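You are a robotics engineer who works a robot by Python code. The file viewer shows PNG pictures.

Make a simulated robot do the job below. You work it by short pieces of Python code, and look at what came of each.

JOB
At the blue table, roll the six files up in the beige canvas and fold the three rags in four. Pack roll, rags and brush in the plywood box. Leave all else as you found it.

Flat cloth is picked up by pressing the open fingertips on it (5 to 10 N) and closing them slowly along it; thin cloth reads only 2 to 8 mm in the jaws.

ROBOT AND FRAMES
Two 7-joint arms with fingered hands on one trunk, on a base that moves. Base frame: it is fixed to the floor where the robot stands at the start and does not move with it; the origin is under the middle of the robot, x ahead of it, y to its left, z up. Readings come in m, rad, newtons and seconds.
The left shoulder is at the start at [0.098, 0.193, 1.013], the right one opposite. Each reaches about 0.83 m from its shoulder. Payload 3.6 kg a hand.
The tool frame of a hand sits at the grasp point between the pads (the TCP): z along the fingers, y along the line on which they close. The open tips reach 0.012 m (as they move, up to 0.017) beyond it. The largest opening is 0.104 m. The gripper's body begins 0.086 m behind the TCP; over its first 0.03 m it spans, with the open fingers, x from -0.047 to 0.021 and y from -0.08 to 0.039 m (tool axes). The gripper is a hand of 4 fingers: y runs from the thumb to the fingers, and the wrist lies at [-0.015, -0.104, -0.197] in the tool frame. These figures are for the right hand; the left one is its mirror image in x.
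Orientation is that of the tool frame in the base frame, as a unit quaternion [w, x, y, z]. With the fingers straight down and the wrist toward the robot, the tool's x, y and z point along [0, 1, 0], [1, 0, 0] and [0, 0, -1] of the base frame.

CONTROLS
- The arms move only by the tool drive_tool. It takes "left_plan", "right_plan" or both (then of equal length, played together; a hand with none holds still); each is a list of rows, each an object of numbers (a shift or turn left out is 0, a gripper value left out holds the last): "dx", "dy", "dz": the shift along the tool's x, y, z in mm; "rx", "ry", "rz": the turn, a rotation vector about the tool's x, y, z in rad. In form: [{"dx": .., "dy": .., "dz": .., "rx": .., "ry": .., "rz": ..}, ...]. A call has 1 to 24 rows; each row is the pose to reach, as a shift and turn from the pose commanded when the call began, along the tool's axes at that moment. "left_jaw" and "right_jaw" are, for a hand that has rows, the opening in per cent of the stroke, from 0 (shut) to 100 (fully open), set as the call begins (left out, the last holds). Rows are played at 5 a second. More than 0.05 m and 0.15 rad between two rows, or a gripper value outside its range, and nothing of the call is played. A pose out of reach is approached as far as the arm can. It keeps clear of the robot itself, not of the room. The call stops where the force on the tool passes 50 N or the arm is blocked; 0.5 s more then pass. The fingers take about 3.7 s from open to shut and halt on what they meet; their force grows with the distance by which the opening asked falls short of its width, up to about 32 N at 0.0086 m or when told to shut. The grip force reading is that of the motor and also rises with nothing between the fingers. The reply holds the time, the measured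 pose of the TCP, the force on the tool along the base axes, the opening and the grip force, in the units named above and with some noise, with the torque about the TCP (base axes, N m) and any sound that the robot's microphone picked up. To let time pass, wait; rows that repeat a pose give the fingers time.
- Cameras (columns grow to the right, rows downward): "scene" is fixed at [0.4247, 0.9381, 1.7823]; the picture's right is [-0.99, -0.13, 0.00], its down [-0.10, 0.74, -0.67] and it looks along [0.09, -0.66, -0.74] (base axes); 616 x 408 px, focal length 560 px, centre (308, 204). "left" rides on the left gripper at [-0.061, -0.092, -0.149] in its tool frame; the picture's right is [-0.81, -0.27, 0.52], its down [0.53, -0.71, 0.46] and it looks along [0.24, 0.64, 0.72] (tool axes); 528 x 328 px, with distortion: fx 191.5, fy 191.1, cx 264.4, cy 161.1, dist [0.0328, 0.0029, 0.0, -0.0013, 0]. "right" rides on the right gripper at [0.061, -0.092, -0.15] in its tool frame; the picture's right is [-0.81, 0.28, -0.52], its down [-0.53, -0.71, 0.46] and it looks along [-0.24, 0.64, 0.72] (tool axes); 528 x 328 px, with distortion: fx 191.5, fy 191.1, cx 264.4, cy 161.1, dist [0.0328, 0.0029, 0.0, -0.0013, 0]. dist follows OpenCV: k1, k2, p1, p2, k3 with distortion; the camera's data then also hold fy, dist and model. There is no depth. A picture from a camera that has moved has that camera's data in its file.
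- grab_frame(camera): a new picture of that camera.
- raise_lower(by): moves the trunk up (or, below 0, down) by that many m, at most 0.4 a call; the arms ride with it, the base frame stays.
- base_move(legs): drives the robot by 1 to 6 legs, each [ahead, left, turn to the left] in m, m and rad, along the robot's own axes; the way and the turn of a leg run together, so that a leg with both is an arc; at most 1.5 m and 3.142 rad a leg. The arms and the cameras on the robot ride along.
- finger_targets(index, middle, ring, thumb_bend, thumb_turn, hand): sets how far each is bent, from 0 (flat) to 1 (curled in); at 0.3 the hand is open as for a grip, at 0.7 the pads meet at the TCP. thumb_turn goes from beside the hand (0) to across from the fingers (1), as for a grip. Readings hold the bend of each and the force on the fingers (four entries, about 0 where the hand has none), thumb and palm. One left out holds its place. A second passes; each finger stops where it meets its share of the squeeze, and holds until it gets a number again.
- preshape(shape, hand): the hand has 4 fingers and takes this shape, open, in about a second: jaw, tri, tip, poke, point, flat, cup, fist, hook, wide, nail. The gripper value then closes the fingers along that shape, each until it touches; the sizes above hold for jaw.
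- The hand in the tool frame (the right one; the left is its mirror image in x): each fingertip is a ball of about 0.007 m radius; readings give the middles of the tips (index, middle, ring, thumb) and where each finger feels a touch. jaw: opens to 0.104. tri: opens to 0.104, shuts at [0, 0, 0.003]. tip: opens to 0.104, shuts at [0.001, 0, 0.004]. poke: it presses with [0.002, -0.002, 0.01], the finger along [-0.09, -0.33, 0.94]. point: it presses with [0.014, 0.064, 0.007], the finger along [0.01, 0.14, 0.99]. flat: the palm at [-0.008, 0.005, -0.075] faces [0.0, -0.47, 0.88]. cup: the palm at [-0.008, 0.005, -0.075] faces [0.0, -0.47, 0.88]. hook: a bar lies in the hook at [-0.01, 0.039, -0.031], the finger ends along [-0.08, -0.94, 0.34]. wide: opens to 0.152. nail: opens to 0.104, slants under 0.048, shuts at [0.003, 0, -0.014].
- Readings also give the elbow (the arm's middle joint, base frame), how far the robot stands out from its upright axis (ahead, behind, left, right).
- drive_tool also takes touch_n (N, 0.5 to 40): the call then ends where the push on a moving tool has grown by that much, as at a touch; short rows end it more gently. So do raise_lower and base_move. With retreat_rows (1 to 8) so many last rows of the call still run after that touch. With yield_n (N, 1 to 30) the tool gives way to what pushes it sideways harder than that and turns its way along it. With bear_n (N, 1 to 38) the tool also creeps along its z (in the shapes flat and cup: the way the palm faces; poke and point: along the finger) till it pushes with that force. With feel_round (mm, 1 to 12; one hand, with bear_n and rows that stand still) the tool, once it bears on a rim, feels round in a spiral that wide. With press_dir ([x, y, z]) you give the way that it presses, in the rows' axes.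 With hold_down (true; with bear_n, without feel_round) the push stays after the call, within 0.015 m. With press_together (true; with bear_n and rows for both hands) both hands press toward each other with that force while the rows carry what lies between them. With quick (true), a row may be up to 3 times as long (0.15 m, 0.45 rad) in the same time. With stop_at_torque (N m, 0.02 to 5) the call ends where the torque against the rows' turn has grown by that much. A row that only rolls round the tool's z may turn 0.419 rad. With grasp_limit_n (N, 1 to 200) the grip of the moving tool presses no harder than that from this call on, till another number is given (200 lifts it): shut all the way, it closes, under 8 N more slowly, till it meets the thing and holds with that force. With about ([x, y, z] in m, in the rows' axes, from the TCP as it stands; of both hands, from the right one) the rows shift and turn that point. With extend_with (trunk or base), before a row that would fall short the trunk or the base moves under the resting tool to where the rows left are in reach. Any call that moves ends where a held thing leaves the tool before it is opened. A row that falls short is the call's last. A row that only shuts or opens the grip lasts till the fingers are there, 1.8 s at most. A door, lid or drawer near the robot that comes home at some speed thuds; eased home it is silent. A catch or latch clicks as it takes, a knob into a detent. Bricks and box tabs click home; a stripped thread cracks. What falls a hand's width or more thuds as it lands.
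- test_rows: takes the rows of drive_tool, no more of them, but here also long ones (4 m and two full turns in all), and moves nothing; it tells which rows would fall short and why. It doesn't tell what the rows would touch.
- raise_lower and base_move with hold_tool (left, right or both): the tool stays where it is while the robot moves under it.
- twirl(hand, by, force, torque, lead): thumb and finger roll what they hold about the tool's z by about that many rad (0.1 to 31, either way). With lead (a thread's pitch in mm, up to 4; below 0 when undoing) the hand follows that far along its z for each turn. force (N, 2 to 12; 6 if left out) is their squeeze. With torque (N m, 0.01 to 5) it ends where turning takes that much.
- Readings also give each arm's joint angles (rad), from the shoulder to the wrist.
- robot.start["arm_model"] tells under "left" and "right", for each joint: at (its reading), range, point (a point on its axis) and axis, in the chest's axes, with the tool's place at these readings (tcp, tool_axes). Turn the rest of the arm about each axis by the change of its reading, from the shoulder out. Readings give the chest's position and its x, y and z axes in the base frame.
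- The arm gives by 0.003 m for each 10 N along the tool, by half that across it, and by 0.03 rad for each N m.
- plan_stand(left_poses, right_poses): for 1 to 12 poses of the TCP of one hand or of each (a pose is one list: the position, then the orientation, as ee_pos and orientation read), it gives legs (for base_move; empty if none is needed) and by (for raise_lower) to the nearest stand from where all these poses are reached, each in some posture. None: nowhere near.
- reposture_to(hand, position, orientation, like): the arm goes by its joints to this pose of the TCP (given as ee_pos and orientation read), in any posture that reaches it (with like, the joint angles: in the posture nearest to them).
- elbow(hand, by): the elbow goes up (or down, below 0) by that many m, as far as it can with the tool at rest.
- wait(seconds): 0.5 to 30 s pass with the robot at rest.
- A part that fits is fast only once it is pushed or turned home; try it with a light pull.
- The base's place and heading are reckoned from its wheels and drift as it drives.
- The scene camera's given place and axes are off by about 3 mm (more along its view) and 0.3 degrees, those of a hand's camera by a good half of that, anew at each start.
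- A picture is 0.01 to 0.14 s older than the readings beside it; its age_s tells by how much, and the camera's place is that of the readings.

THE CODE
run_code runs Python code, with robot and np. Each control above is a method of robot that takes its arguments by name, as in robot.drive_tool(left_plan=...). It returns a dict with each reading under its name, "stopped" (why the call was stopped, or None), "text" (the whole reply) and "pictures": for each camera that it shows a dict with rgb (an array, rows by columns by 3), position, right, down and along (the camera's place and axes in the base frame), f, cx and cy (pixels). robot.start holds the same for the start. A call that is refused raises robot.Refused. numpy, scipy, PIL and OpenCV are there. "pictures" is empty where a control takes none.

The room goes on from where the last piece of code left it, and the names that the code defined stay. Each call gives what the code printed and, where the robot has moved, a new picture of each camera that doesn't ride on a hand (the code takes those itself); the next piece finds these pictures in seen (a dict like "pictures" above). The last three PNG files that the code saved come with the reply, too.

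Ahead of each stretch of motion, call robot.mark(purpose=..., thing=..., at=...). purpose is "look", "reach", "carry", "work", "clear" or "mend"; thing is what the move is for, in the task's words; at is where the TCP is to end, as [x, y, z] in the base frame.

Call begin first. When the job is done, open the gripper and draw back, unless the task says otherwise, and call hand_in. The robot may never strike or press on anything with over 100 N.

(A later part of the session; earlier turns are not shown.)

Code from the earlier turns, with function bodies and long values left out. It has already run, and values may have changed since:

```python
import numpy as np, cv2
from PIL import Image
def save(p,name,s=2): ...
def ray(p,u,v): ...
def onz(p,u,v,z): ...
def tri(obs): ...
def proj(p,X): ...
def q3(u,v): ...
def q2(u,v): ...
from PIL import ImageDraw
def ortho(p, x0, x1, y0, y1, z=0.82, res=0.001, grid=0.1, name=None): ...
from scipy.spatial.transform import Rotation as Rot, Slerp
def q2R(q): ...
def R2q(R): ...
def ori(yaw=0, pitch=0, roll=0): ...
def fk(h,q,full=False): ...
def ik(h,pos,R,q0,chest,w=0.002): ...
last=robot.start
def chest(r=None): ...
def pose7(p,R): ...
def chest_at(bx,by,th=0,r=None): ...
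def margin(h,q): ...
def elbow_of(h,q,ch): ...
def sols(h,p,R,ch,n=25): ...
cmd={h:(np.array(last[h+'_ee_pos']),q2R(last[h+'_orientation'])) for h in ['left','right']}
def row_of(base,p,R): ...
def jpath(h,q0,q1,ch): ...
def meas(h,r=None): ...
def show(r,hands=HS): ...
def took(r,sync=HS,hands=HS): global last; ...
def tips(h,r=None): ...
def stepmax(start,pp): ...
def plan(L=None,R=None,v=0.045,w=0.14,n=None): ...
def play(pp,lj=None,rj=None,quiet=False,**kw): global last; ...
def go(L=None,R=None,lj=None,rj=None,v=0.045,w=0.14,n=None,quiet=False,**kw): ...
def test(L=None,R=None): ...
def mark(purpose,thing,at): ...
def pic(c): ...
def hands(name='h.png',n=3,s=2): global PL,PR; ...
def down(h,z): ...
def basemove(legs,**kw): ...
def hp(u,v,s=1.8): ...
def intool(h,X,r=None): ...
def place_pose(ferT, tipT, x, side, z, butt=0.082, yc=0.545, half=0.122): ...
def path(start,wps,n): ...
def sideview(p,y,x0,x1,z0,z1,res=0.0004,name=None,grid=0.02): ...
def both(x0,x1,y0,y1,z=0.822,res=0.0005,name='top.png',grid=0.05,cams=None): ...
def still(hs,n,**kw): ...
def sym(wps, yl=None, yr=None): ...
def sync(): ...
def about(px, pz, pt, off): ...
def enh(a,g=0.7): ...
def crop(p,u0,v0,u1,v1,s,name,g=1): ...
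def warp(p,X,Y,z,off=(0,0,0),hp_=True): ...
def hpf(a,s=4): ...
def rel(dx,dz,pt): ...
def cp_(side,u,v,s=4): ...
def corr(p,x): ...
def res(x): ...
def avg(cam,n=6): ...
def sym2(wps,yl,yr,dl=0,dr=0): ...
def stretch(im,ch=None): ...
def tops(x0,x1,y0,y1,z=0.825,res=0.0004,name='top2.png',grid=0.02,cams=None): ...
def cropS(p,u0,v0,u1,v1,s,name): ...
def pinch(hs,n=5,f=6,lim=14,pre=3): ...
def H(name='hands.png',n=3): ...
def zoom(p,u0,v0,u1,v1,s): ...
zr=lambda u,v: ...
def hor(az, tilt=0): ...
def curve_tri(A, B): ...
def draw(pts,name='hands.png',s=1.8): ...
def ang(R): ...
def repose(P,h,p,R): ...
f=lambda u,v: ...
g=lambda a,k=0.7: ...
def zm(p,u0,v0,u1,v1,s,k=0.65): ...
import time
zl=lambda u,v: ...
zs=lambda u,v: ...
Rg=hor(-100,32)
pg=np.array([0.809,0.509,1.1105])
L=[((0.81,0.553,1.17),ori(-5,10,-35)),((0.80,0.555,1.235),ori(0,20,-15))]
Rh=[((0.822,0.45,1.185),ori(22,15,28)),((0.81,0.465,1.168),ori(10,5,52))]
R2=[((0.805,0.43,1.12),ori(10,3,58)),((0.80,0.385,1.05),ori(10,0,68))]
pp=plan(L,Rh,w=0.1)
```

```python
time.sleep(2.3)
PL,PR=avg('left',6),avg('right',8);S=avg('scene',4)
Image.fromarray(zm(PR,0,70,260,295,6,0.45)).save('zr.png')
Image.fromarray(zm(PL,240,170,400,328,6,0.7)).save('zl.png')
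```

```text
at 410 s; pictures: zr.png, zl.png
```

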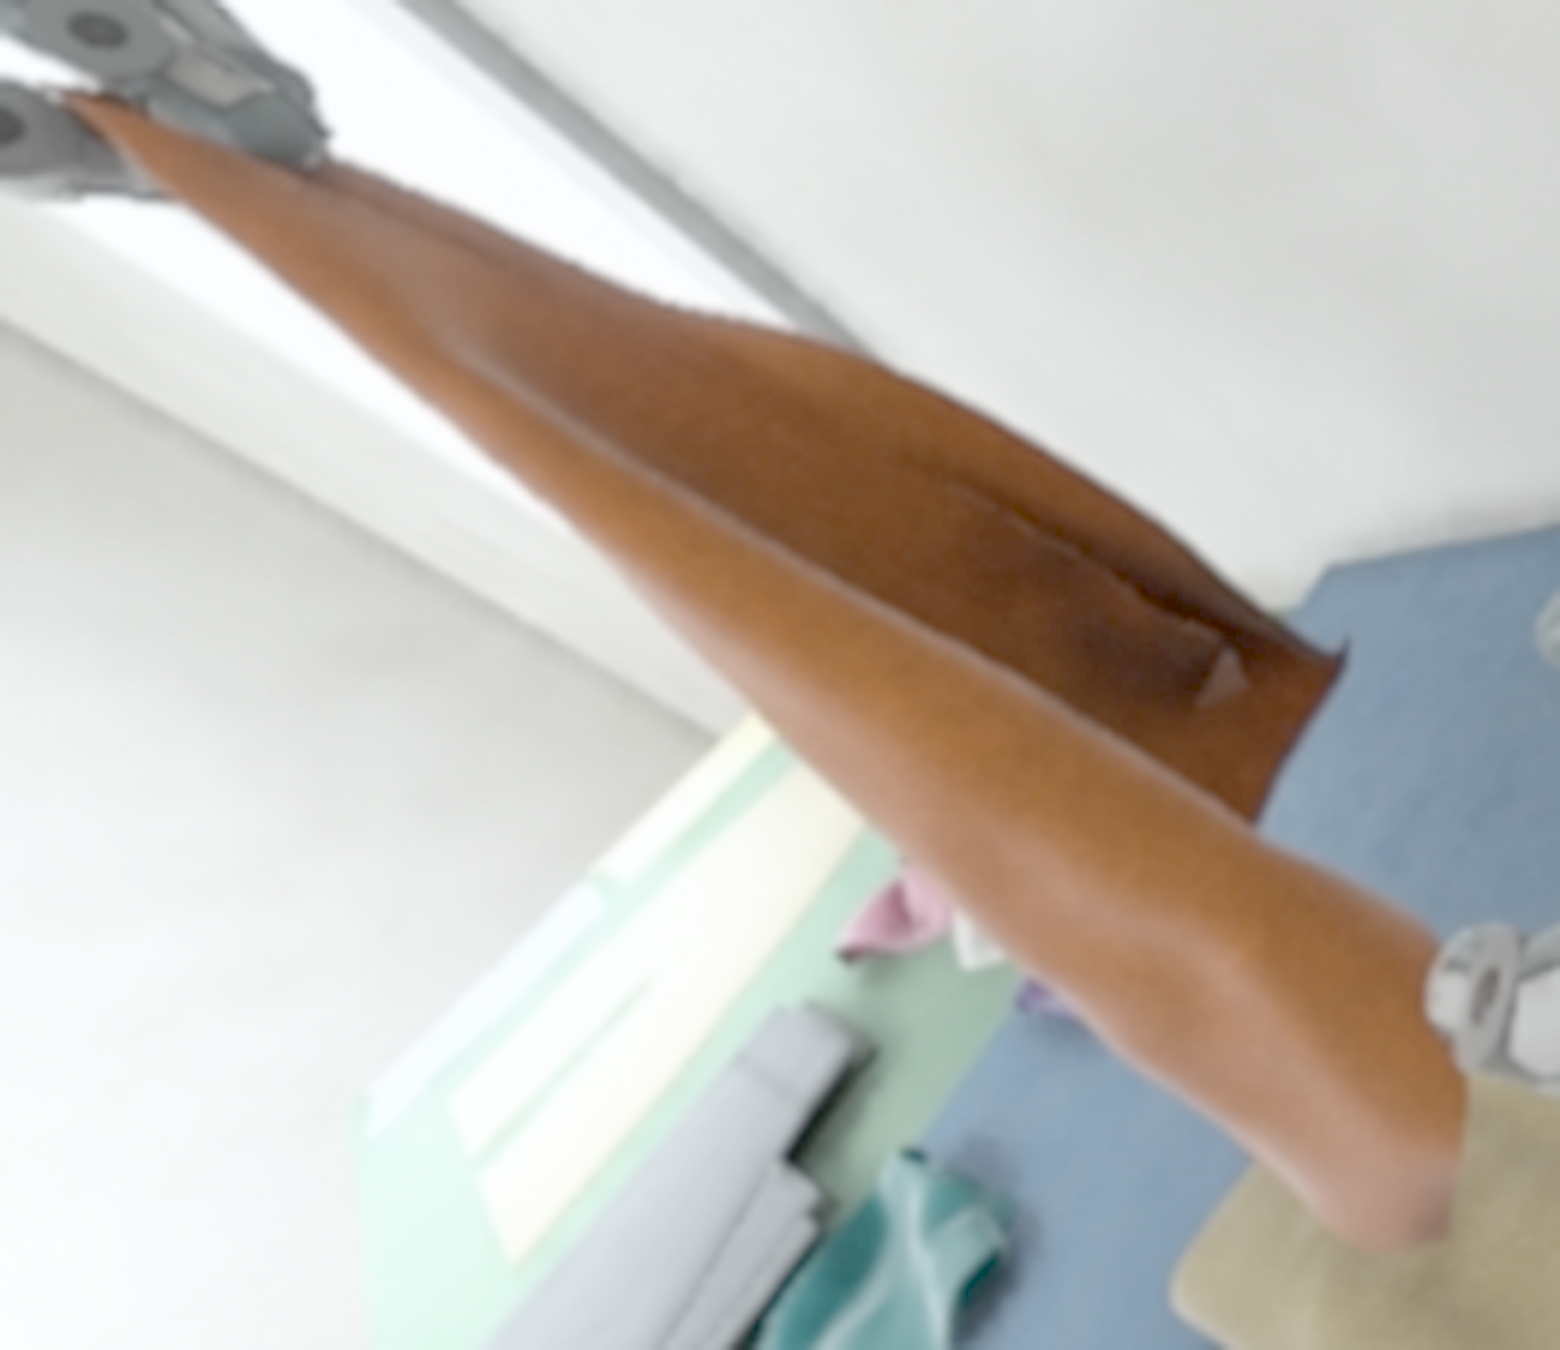

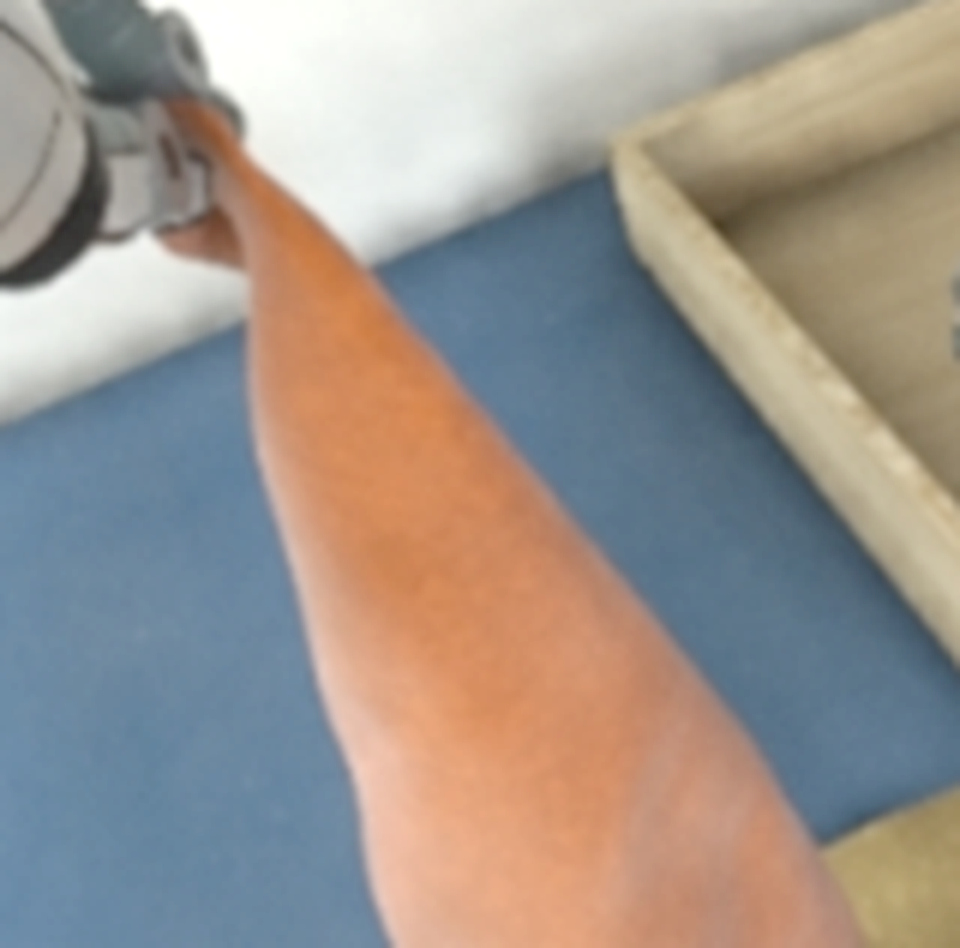

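```python
PRa=PR;PLa=PL;poseLa=meas('left')
pL=cmd['left'][0].copy()
Rn=Rot.from_euler('z',-55,degrees=True).as_matrix()@cmd['left'][1]
test(L=[(pL,Rn)])
mark('work','orange rag',pL)
r=go(L=[(pL,Rn)],w=0.07)
time.sleep(2.3)
PL,PR=avg('left',3),avg('right',3)
time.sleep(2.3)
H(n=6)
Image.fromarray(zm(PR,0,70,280,310,5.5,0.45)).save('zr.png')
```

```text
every row is in reach
t 413.4 stopped: None
  left [0.7992 0.5543 1.2348] ypr [-55.   20.  -14.9] F [0.9, 0.5, -0.1] w 0.0 gf 28.1 ff [0.0, 0.0, 0.1, 0.0, 0.0, 0.0] q [ 2.2   0.46 -0.86  1.33  1.76 -1.33  0.04]
   left joints allow a turn about the tool's z of: [0.873, -2.269] | stops so far: 1
at 421 s; pictures: scene, hands.png, zr.png
```

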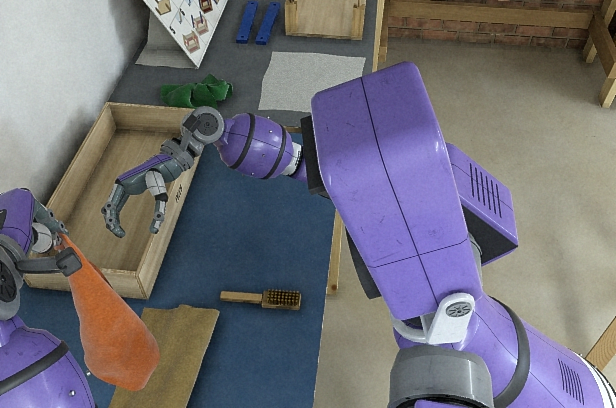

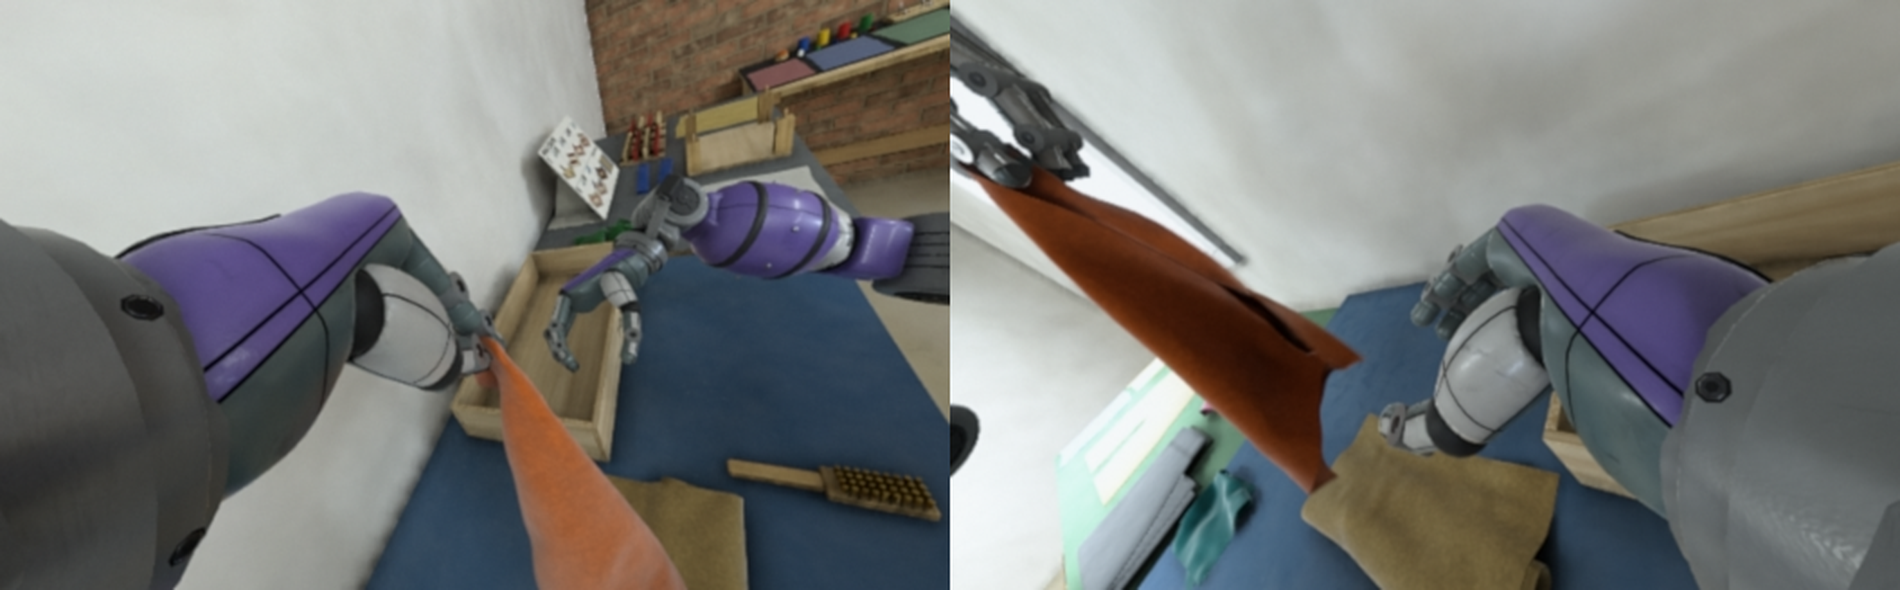

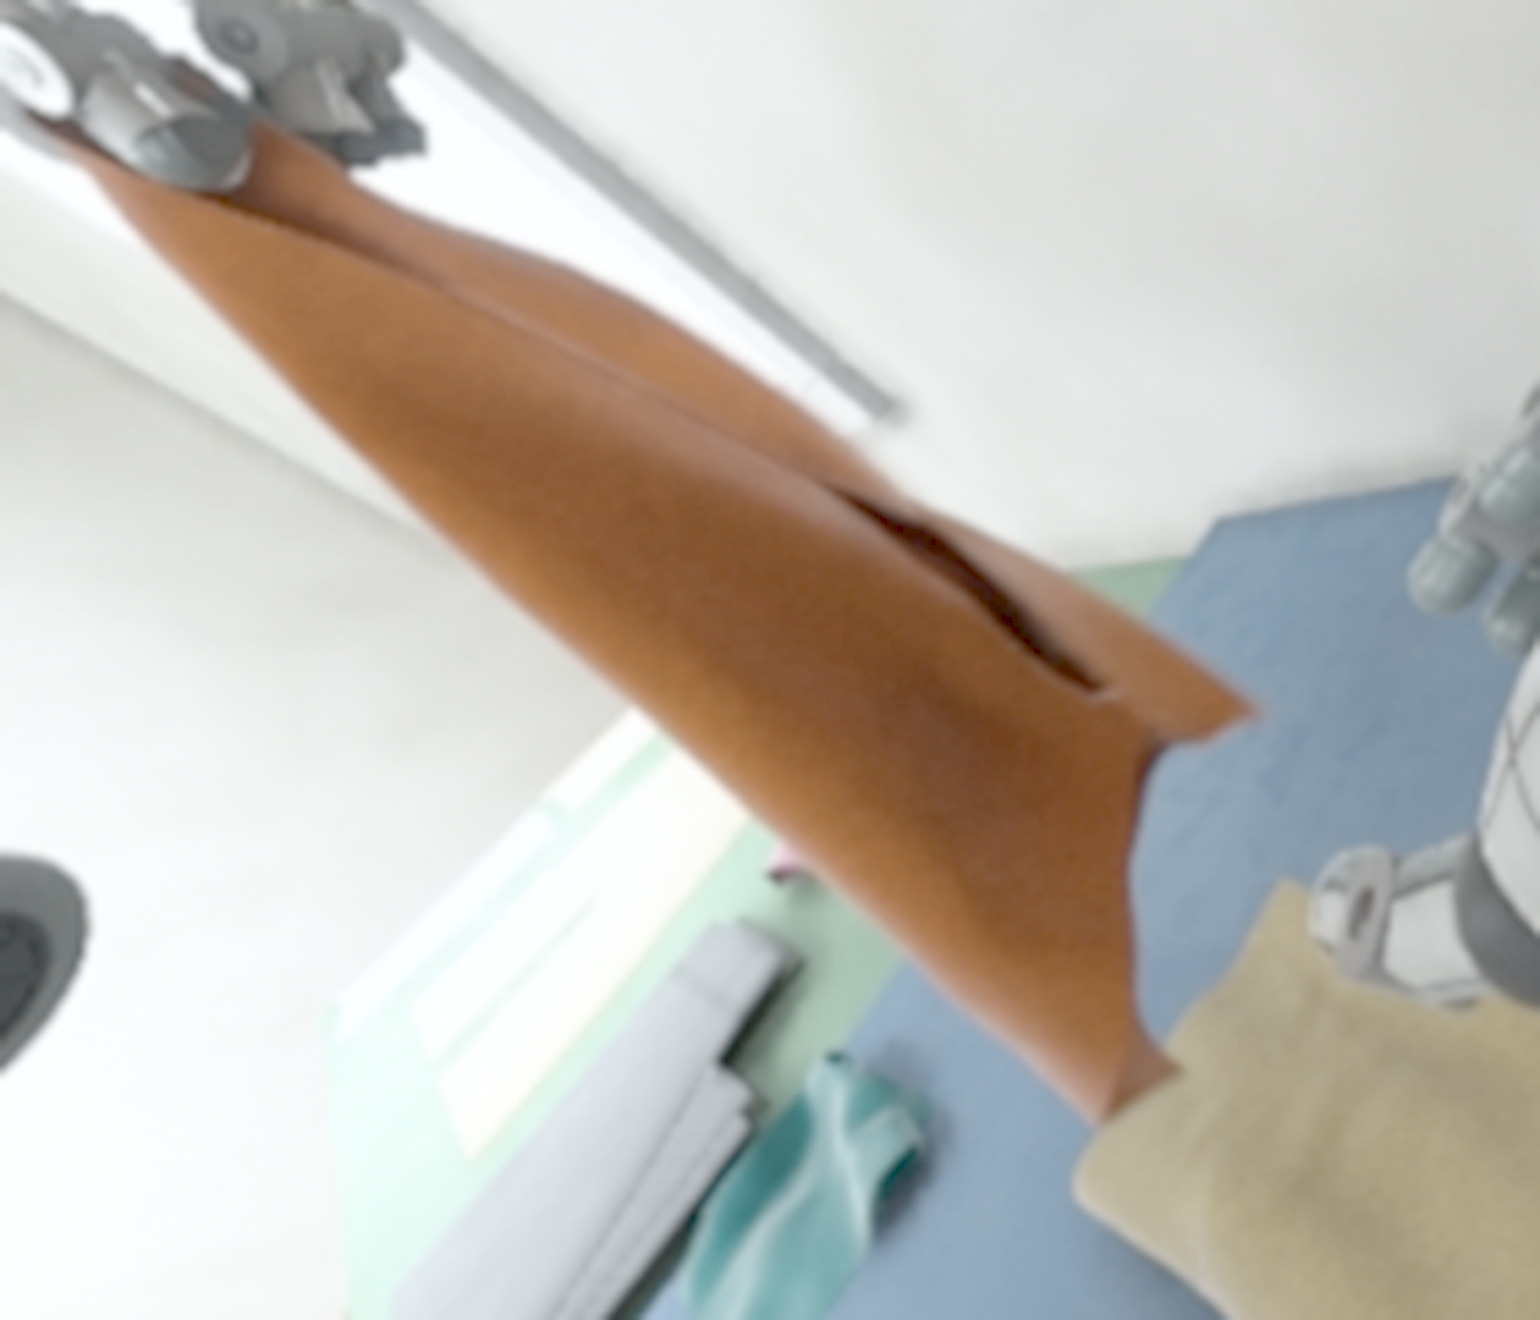

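```python
def moved(P,pose0,pose1):
    T=pose1[1]@pose0[1].T;Q=dict(P);Q['position']=pose1[0]+T@(np.array(P['position'])-pose0[0])
    for k in ('right','down','along'): Q[k]=T@np.array(P[k])
    return Q
Qa=moved(PRa,poseLa,meas('left'))
za=lambda u,v:(Qa,(u+.5)/6-.5,70+(v+.5)/6-.5);zb=lambda u,v:(PR,(u+.5)/5.5-.5,70+(v+.5)/5.5-.5)
for n_,a,b in [('B',(1230,645),(1120,693)),('B2',(1248,685),(1120,693)),('B3',(1200,700),(1095,697)),('D',(1347,640),(1262,712))]:
    x,e=tri([za(*a),zb(*b)]);print(n_,x.round(4),e,np.linalg.norm(x-meas('left')[0]).round(3))
def ctri(A,fa,B,fb):
    A=np.array(A,float);t=np.linspace(0,len(A)-1,300);As=np.c_[np.interp(t,range(len(A)),A[:,0]),np.interp(t,range(len(A)),A[:,1])]
    for b in B:
        res=[tri([fa(*a),fb(*b)]) for a in As];i=int(np.argmin([r[1][0] for r in res]))
        print(b,As[i].round(),res[i][0].round(4),res[i][1])
print('B edge');ctri([(900,460),(960,487),(1040,530),(1110,570),(1150,600),(1215,635)],za,[(850,505),(940,570),(1000,625),(1060,675)],zb)
print('D edge');ctri([(700,312),(860,355),(1000,425),(1150,520),(1240,590),(1330,652)],za,[(920,525),(1000,585),(1060,650),(1100,680)],zb)
print('D edge alt');ctri([(700,312),(860,355),(1000,425),(1150,520),(1240,590),(1330,652)],za,[(920,510),(1050,565),(1150,630),(1220,680)],zb)
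S=avg('scene',6)
Image.fromarray(np.hstack([zm(PRa,140,130,240,230,9,0.4),zm(PR,140,140,240,240,9,0.4)])).save('zr.png')
Image.fromarray(zm(S,40,220,180,400,5,0.8)).save('zs.png')
```

```text
B [0.8078 0.5103 1.0431] [0.0021, 0.0021] 0.197
B2 [0.8088 0.5168 1.0352] [0.0026, 0.0026] 0.203
B3 [0.8075 0.527  1.0388] [0.0003, 0.0003] 0.198
D [0.8212 0.4904 1.0152] [0.002, 0.002] 0.23
B edge
(850, 505) [966. 490.] [0.8069 0.5232 1.1175] [0.0, 0.0]
(940, 570) [1064.  544.] [0.8062 0.5181 1.0939] [0.0, 0.0]
(1000, 625) [1132.  587.] [0.8037 0.5147 1.0755] [0.0, 0.0]
(1060, 675) [1199.  626.] [0.802  0.511  1.0569] [0.0001, 0.0001]
D edge
(920, 525) [1064.  465.] [0.8074 0.5041 1.1074] [0.0002, 0.0002]
(1000, 585) [1144.  516.] [0.8068 0.5003 1.0861] [0.0001, 0.0001]
(1060, 650) [1213.  569.] [0.8029 0.4979 1.0658] [0.0, 0.0]
(1100, 680) [1250.  597.] [0.8029 0.4968 1.0535] [0.0001, 0.0001]
D edge alt
(920, 510) [1056.  461.] [0.8103 0.5051 1.1091] [0.0001, 0.0001]
(1050, 565) [1157.  525.] [0.8187 0.5024 1.0791] [0.0, 0.0]
(1150, 630) [1244.  593.] [0.822  0.501  1.0484] [0.0, 0.0]
(1220, 680) [1310.  639.] [0.8229 0.4983 1.0245] [0.0001, 0.0001]
at 424 s; pictures: zr.png, zs.png
```

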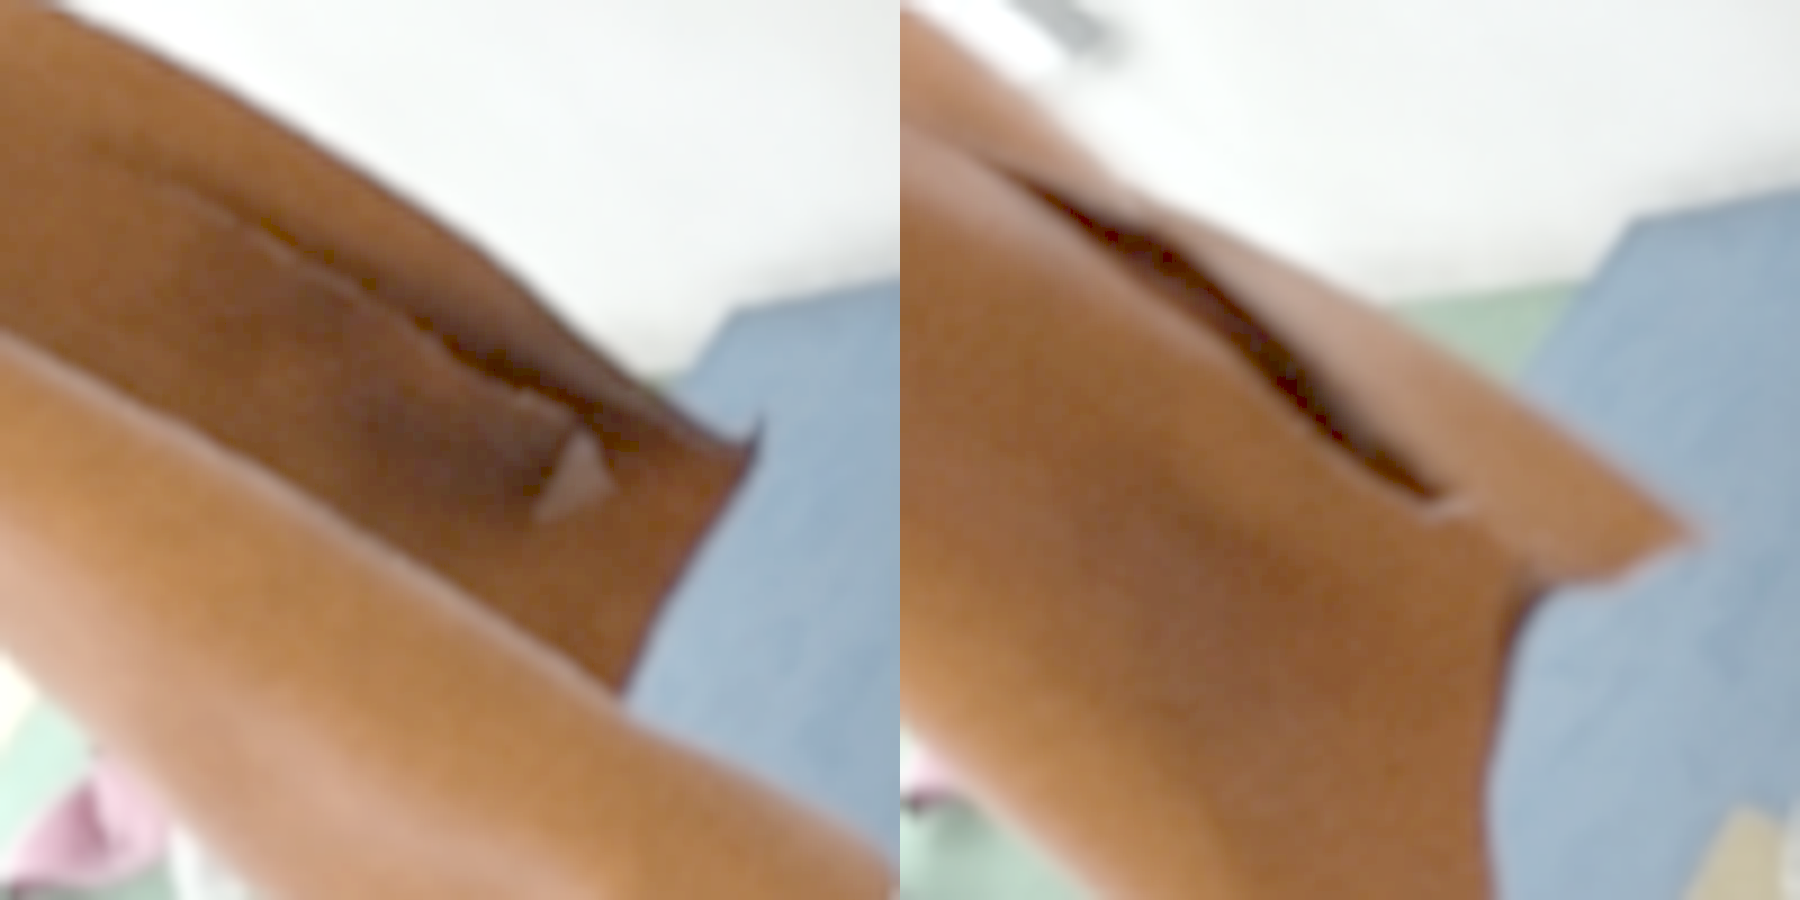

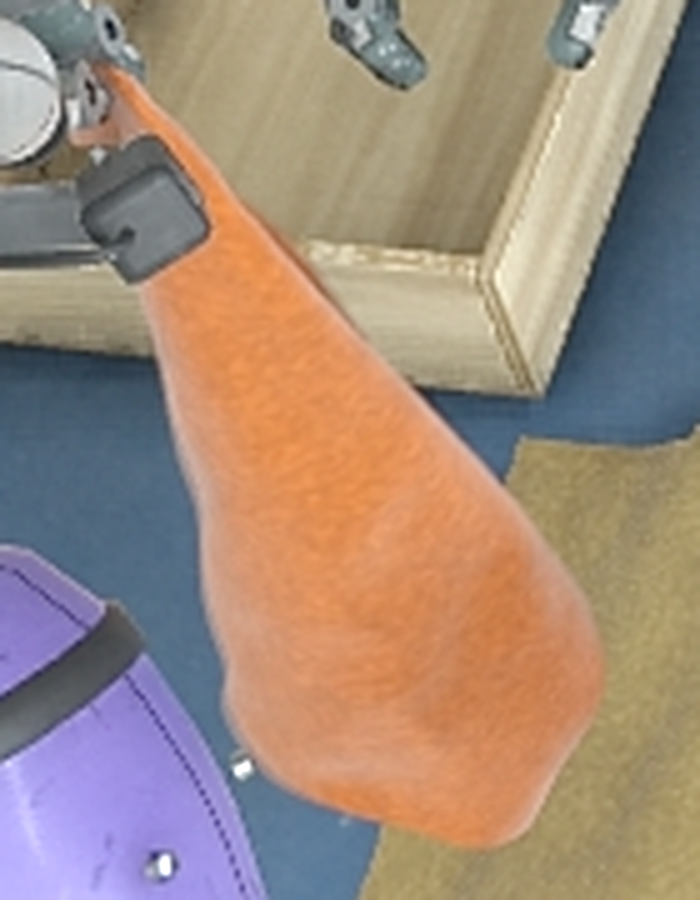

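```python
print('D low edge');ctri([(1347,640),(1340,665),(1310,710),(1275,775),(1255,825)],za,[(1240,722),(1215,735),(1190,742),(1165,745),(1145,770),(1130,850)],zb)
print(tri([za(1440,1230),zb(1180,1070)]),tri([za(1400,1245),zb(1100,1118)]))
print(meas('right'),PR['position'])
```

```text
D low edge
(1240, 722) [1341.  663.] [0.8171 0.4961 1.0144] [0.0006, 0.0006]
(1215, 735) [1343.  656.] [0.809  0.4929 1.0201] [0.0, 0.0]
(1190, 742) [1276.  773.] [0.8154 0.532  1.0031] [0.0, 0.0]
(1165, 745) [1281.  763.] [0.8085 0.5274 1.01  ] [0.002, 0.002]
(1145, 770) [1281.  763.] [0.7992 0.5243 1.0138] [0.001, 0.001]
(1130, 850) [1341.  660.] [0.7745 0.486  1.0318] [0.004, 0.004]
(array([0.7422, 0.578 , 0.9083]), [0.0055, 0.0055]) (array([0.7224, 0.5735, 0.9332]), [0.0027, 0.0027])
(array([0.8003, 0.3849, 1.05  ]), array([[-0.0636,  0.9855, -0.1572],
       [ 0.3642,  0.1696,  0.9157],
       [ 0.9291,  0.001 , -0.3697]])) [0.731  0.2533 1.161 ]
at 424 s; pictures: none, as the robot has not moved
```

```python
PRb=PR
Rg=ori(0,0,80);pg=np.array([0.82,0.505,1.022])
mark('reach','orange rag',pg)
r=go(R=[(pg-0.05*Rg[:,2],Rg)],rj=25,v=0.03)
H(n=6)
Image.fromarray(zm(PR,130,120,300,290,7,0.45)).save('zr.png')
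```

```text
t 425.2 stopped: None
  right [0.8208 0.4561 1.0311] ypr [-0.1 -0.2 79.8] F [-0.2, 0.2, -0.5] w 0.0274 gf 0.0 ff [0.0, 0.1, 0.0, 0.0, 0.0, 0.0] q [ 1.07  0.66 -0.27  1.77  1.58 -0.82  0.81]
   right joints allow a turn about the tool's z of: [2.443, -1.92] | stops so far: 1
at 427 s; pictures: scene, hands.png, zr.png
```

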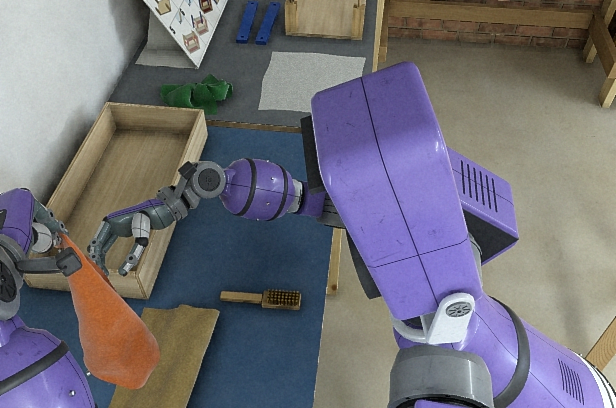

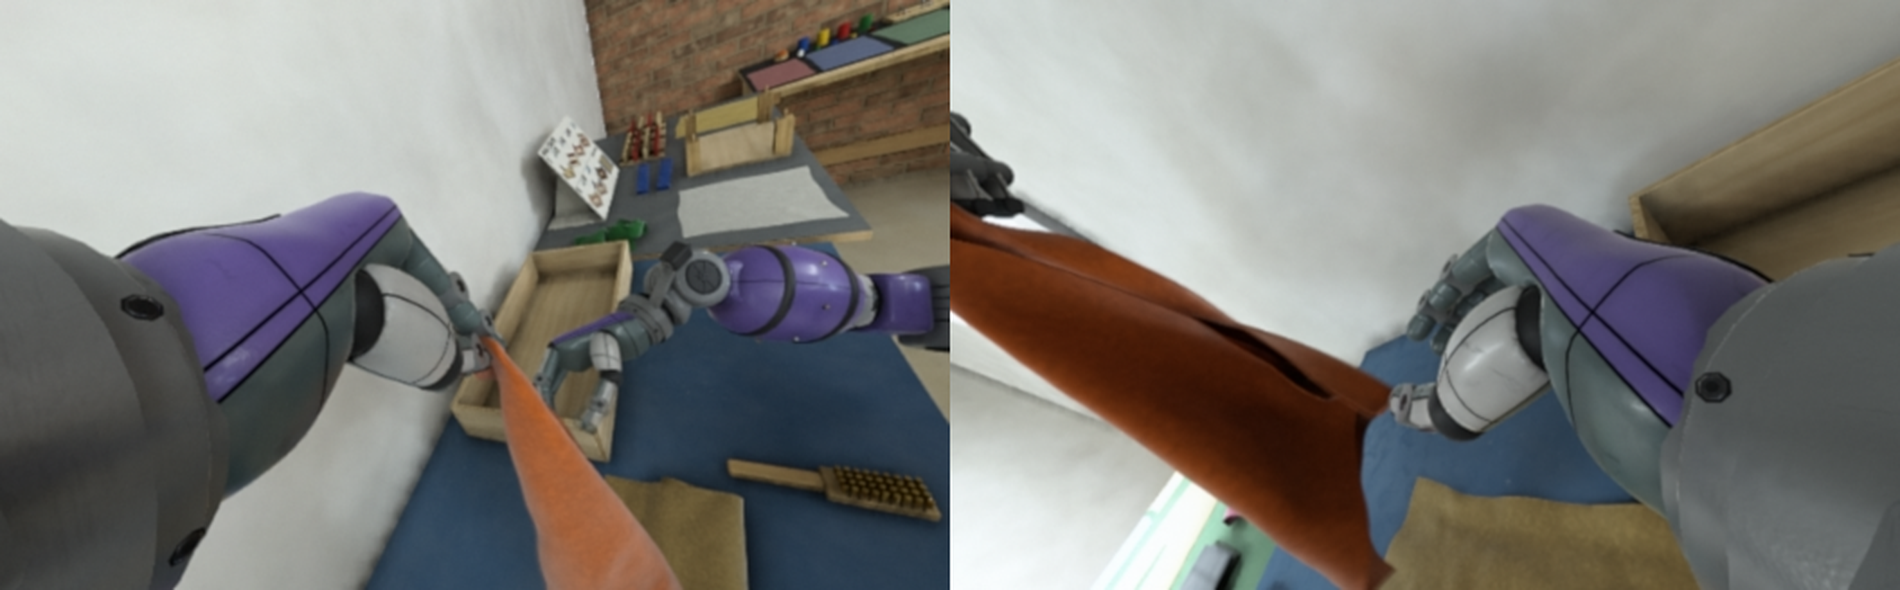

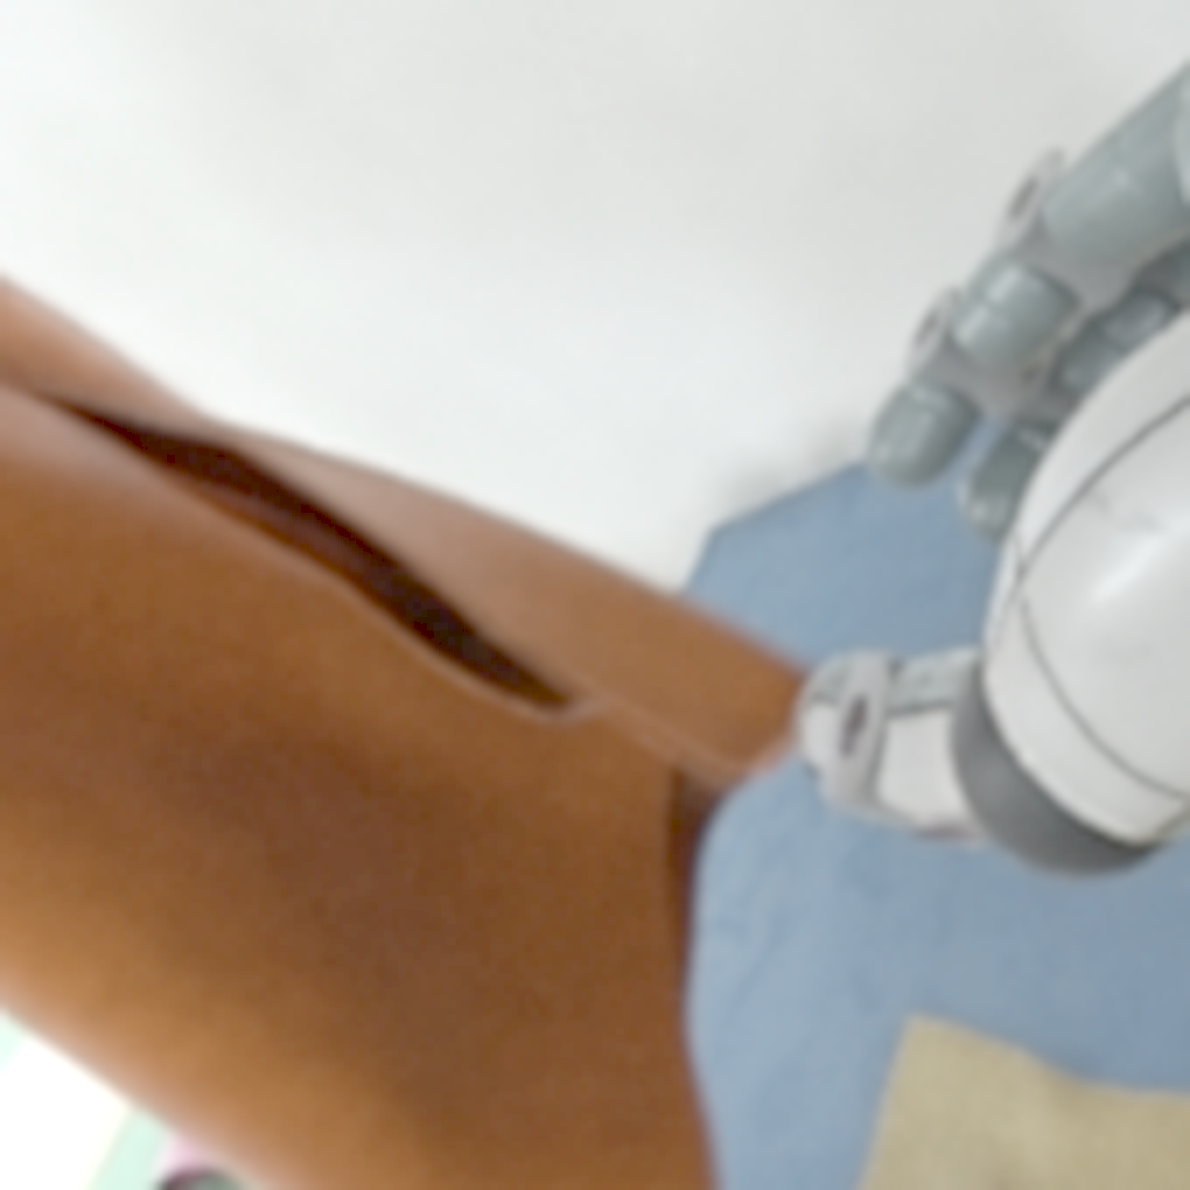

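```python
PRc=PR;poseLb=meas('left')
Tz=Rot.from_euler('z',-42,degrees=True).as_matrix()
pL2=np.array([0.765,0.555,1.235]);RL2=Tz@cmd['left'][1]
f=lambda p:pL2+Tz@(np.array(p)-poseLb[0])
pg=f([0.811,0.498,1.033]);Rg=ori(32,0,85)
L=[(pL2,RL2)];Rh=[(pg-0.055*Rg[:,2],Rg)]
print(pg,Rh[0][0]);test(L=L+L,R=Rh+[(pg,Rg)])
mark('reach','orange rag',pg)
r=go(L=L,R=Rh,w=0.06,rj=32)
time.sleep(2.3);PR=avg('right',1);time.sleep(2.3);PR=avg('right',1);time.sleep(2)
H(n=6)
Image.fromarray(zm(PR,130,120,300,290,7,0.45)).save('zr.png')
```

```text
[0.7365 0.5051 1.0331] [0.7656 0.4587 1.0379]
every row is in reach
t 432.9 stopped: None
  left [0.7645 0.5549 1.2347] ypr [-97.3  20.1 -14.8] F [0.5, 0.3, 0.1] w 0.0 gf 28.1 ff [0.0, 0.1, 0.1, 0.0, 0.0, 0.0] q [ 2.31  0.13 -0.75  0.61  2.05 -1.88 -0.73]
  right [0.7663 0.4584 1.0381] ypr [31.9  0.1 85.1] F [0.3, -0.1, -0.6] w 0.0326 gf 0.0 ff [0.1, 0.0, 0.1, 0.1, 0.0, 0.0] q [ 1.24  0.54 -0.26  1.4   2.05 -1.38  0.38]
   left joints allow a turn about the tool's z of: [0.0, -2.618] | right joints allow a turn about the tool's z of: [1.745, -1.396] | stops so far: 1
at 436 s; pictures: scene, hands.png, zr.png
```

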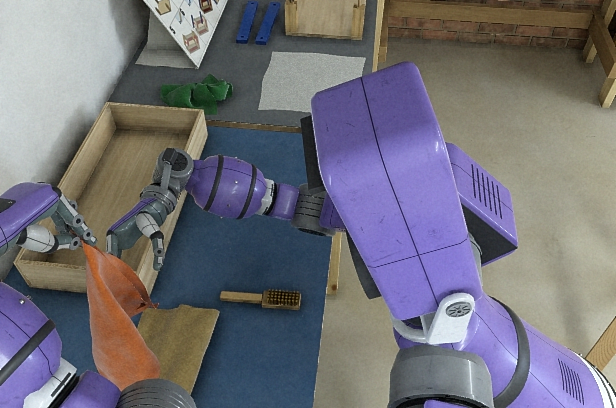

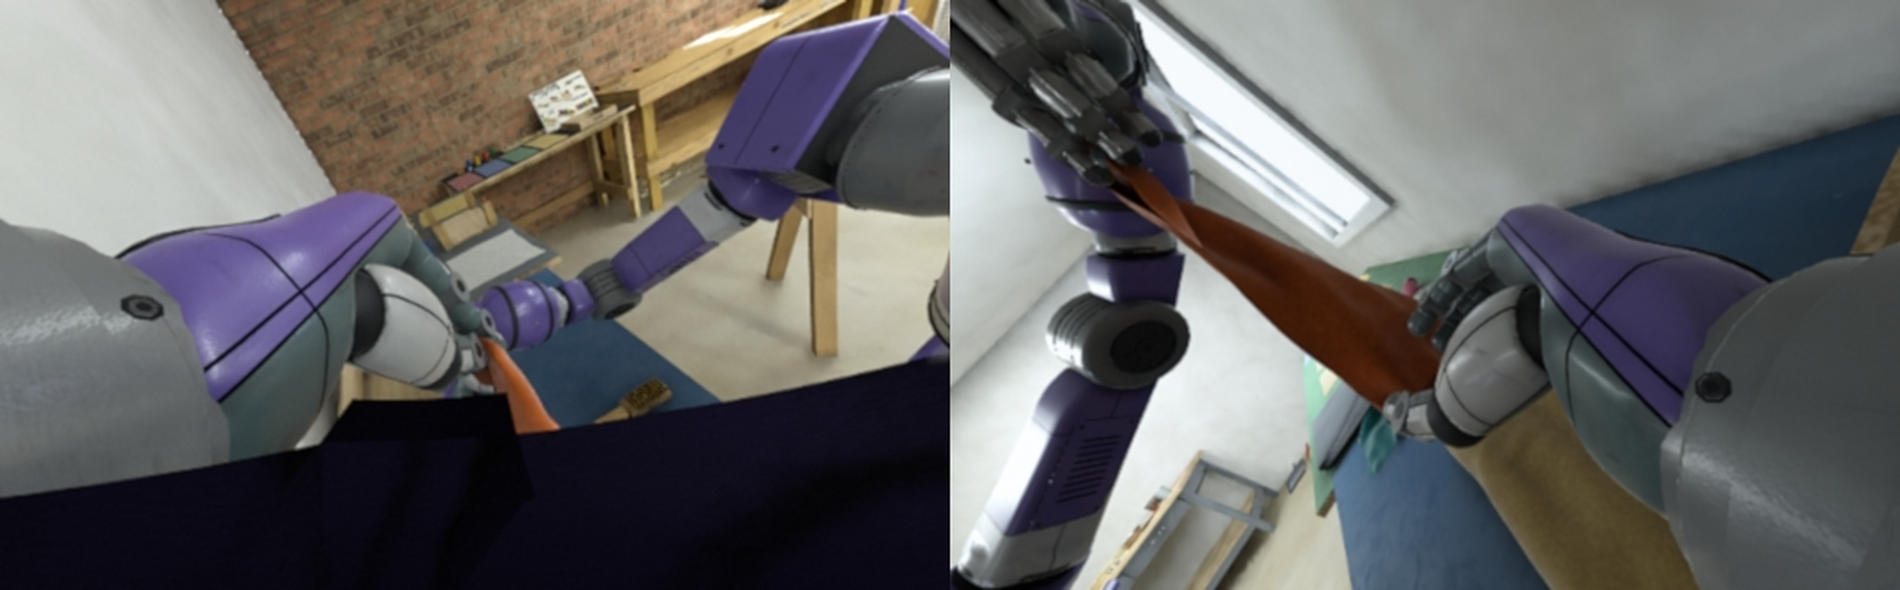

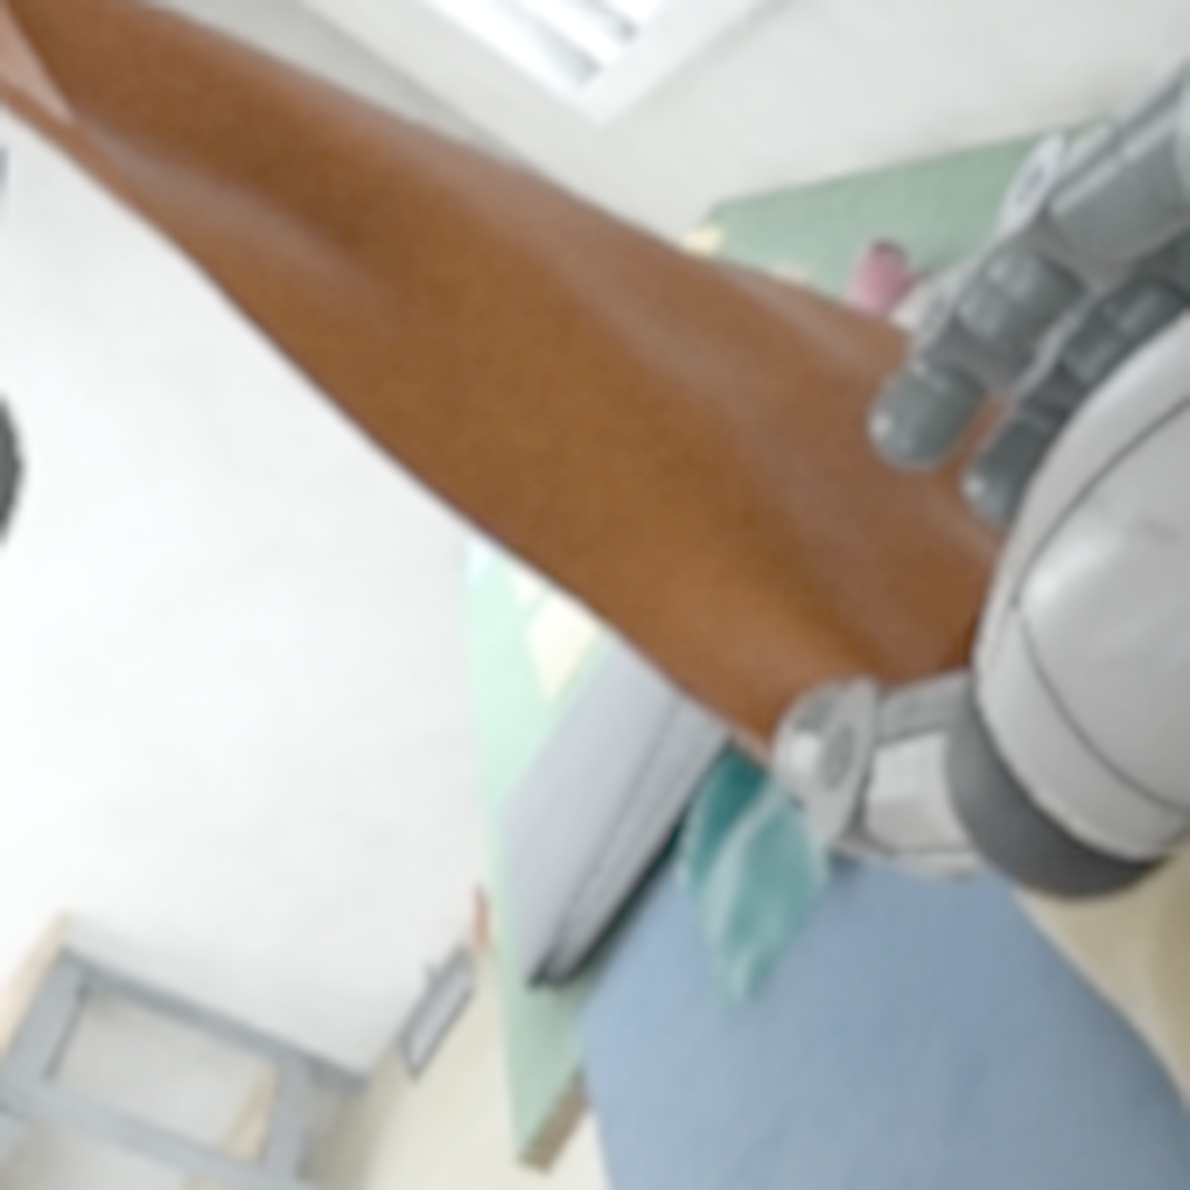

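```python
S=avg('scene',10)
pts={'tip':f([0.821,0.49,1.015]),'e1':f([0.822,0.501,1.048]),'e2':f([0.8187,0.502,1.079]),'f1':f([0.803,0.497,1.05]),'B':f([0.808,0.512,1.04]),'pg':pg}
pRt,RRt=meas('right')
for i,t in enumerate(last['right_fingertips']): pts['r%d'%i]=pRt+RRt@np.array(t)
pLt,RLt=meas('left');pts['L']=pLt
def over(P,u0,v0,u1,v1,s,pts,k=0.7):
    im=Image.fromarray(zm(P,u0,v0,u1,v1,s,k));dr=ImageDraw.Draw(im)
    for n_,p in pts.items():
        uv,d=proj(P,np.array(p)[None]);x=(uv[0]-[u0,v0]+.5)*s
        dr.ellipse([x[0]-3,x[1]-3,x[0]+3,x[1]+3],fill=(0,255,255));dr.text((x[0]+4,x[1]),n_,fill=(0,0,255))
    return im
over(S,70,215,190,335,9,pts).save('zs.png');over(PR,130,120,300,290,6,pts,0.45).save('zr.png')
print({k:v.round(3) for k,v in pts.items()})
```

```text
{'tip': array([0.739, 0.493, 1.015]), 'e1': array([0.747, 0.5  , 1.048]), 'e2': array([0.745, 0.503, 1.079]), 'f1': array([0.73, 0.51, 1.05]), 'B': array([0.744, 0.518, 1.04 ]), 'pg': array([0.737, 0.505, 1.033]), 'r0': array([0.785, 0.475, 1.043]), 'r1': array([0.785, 0.474, 1.026]), 'r2': array([0.788, 0.468, 1.01 ]), 'r3': array([0.744, 0.447, 1.038]), 'L': array([0.764, 0.555, 1.235])}
at 436 s; pictures: zs.png, zr.png
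```

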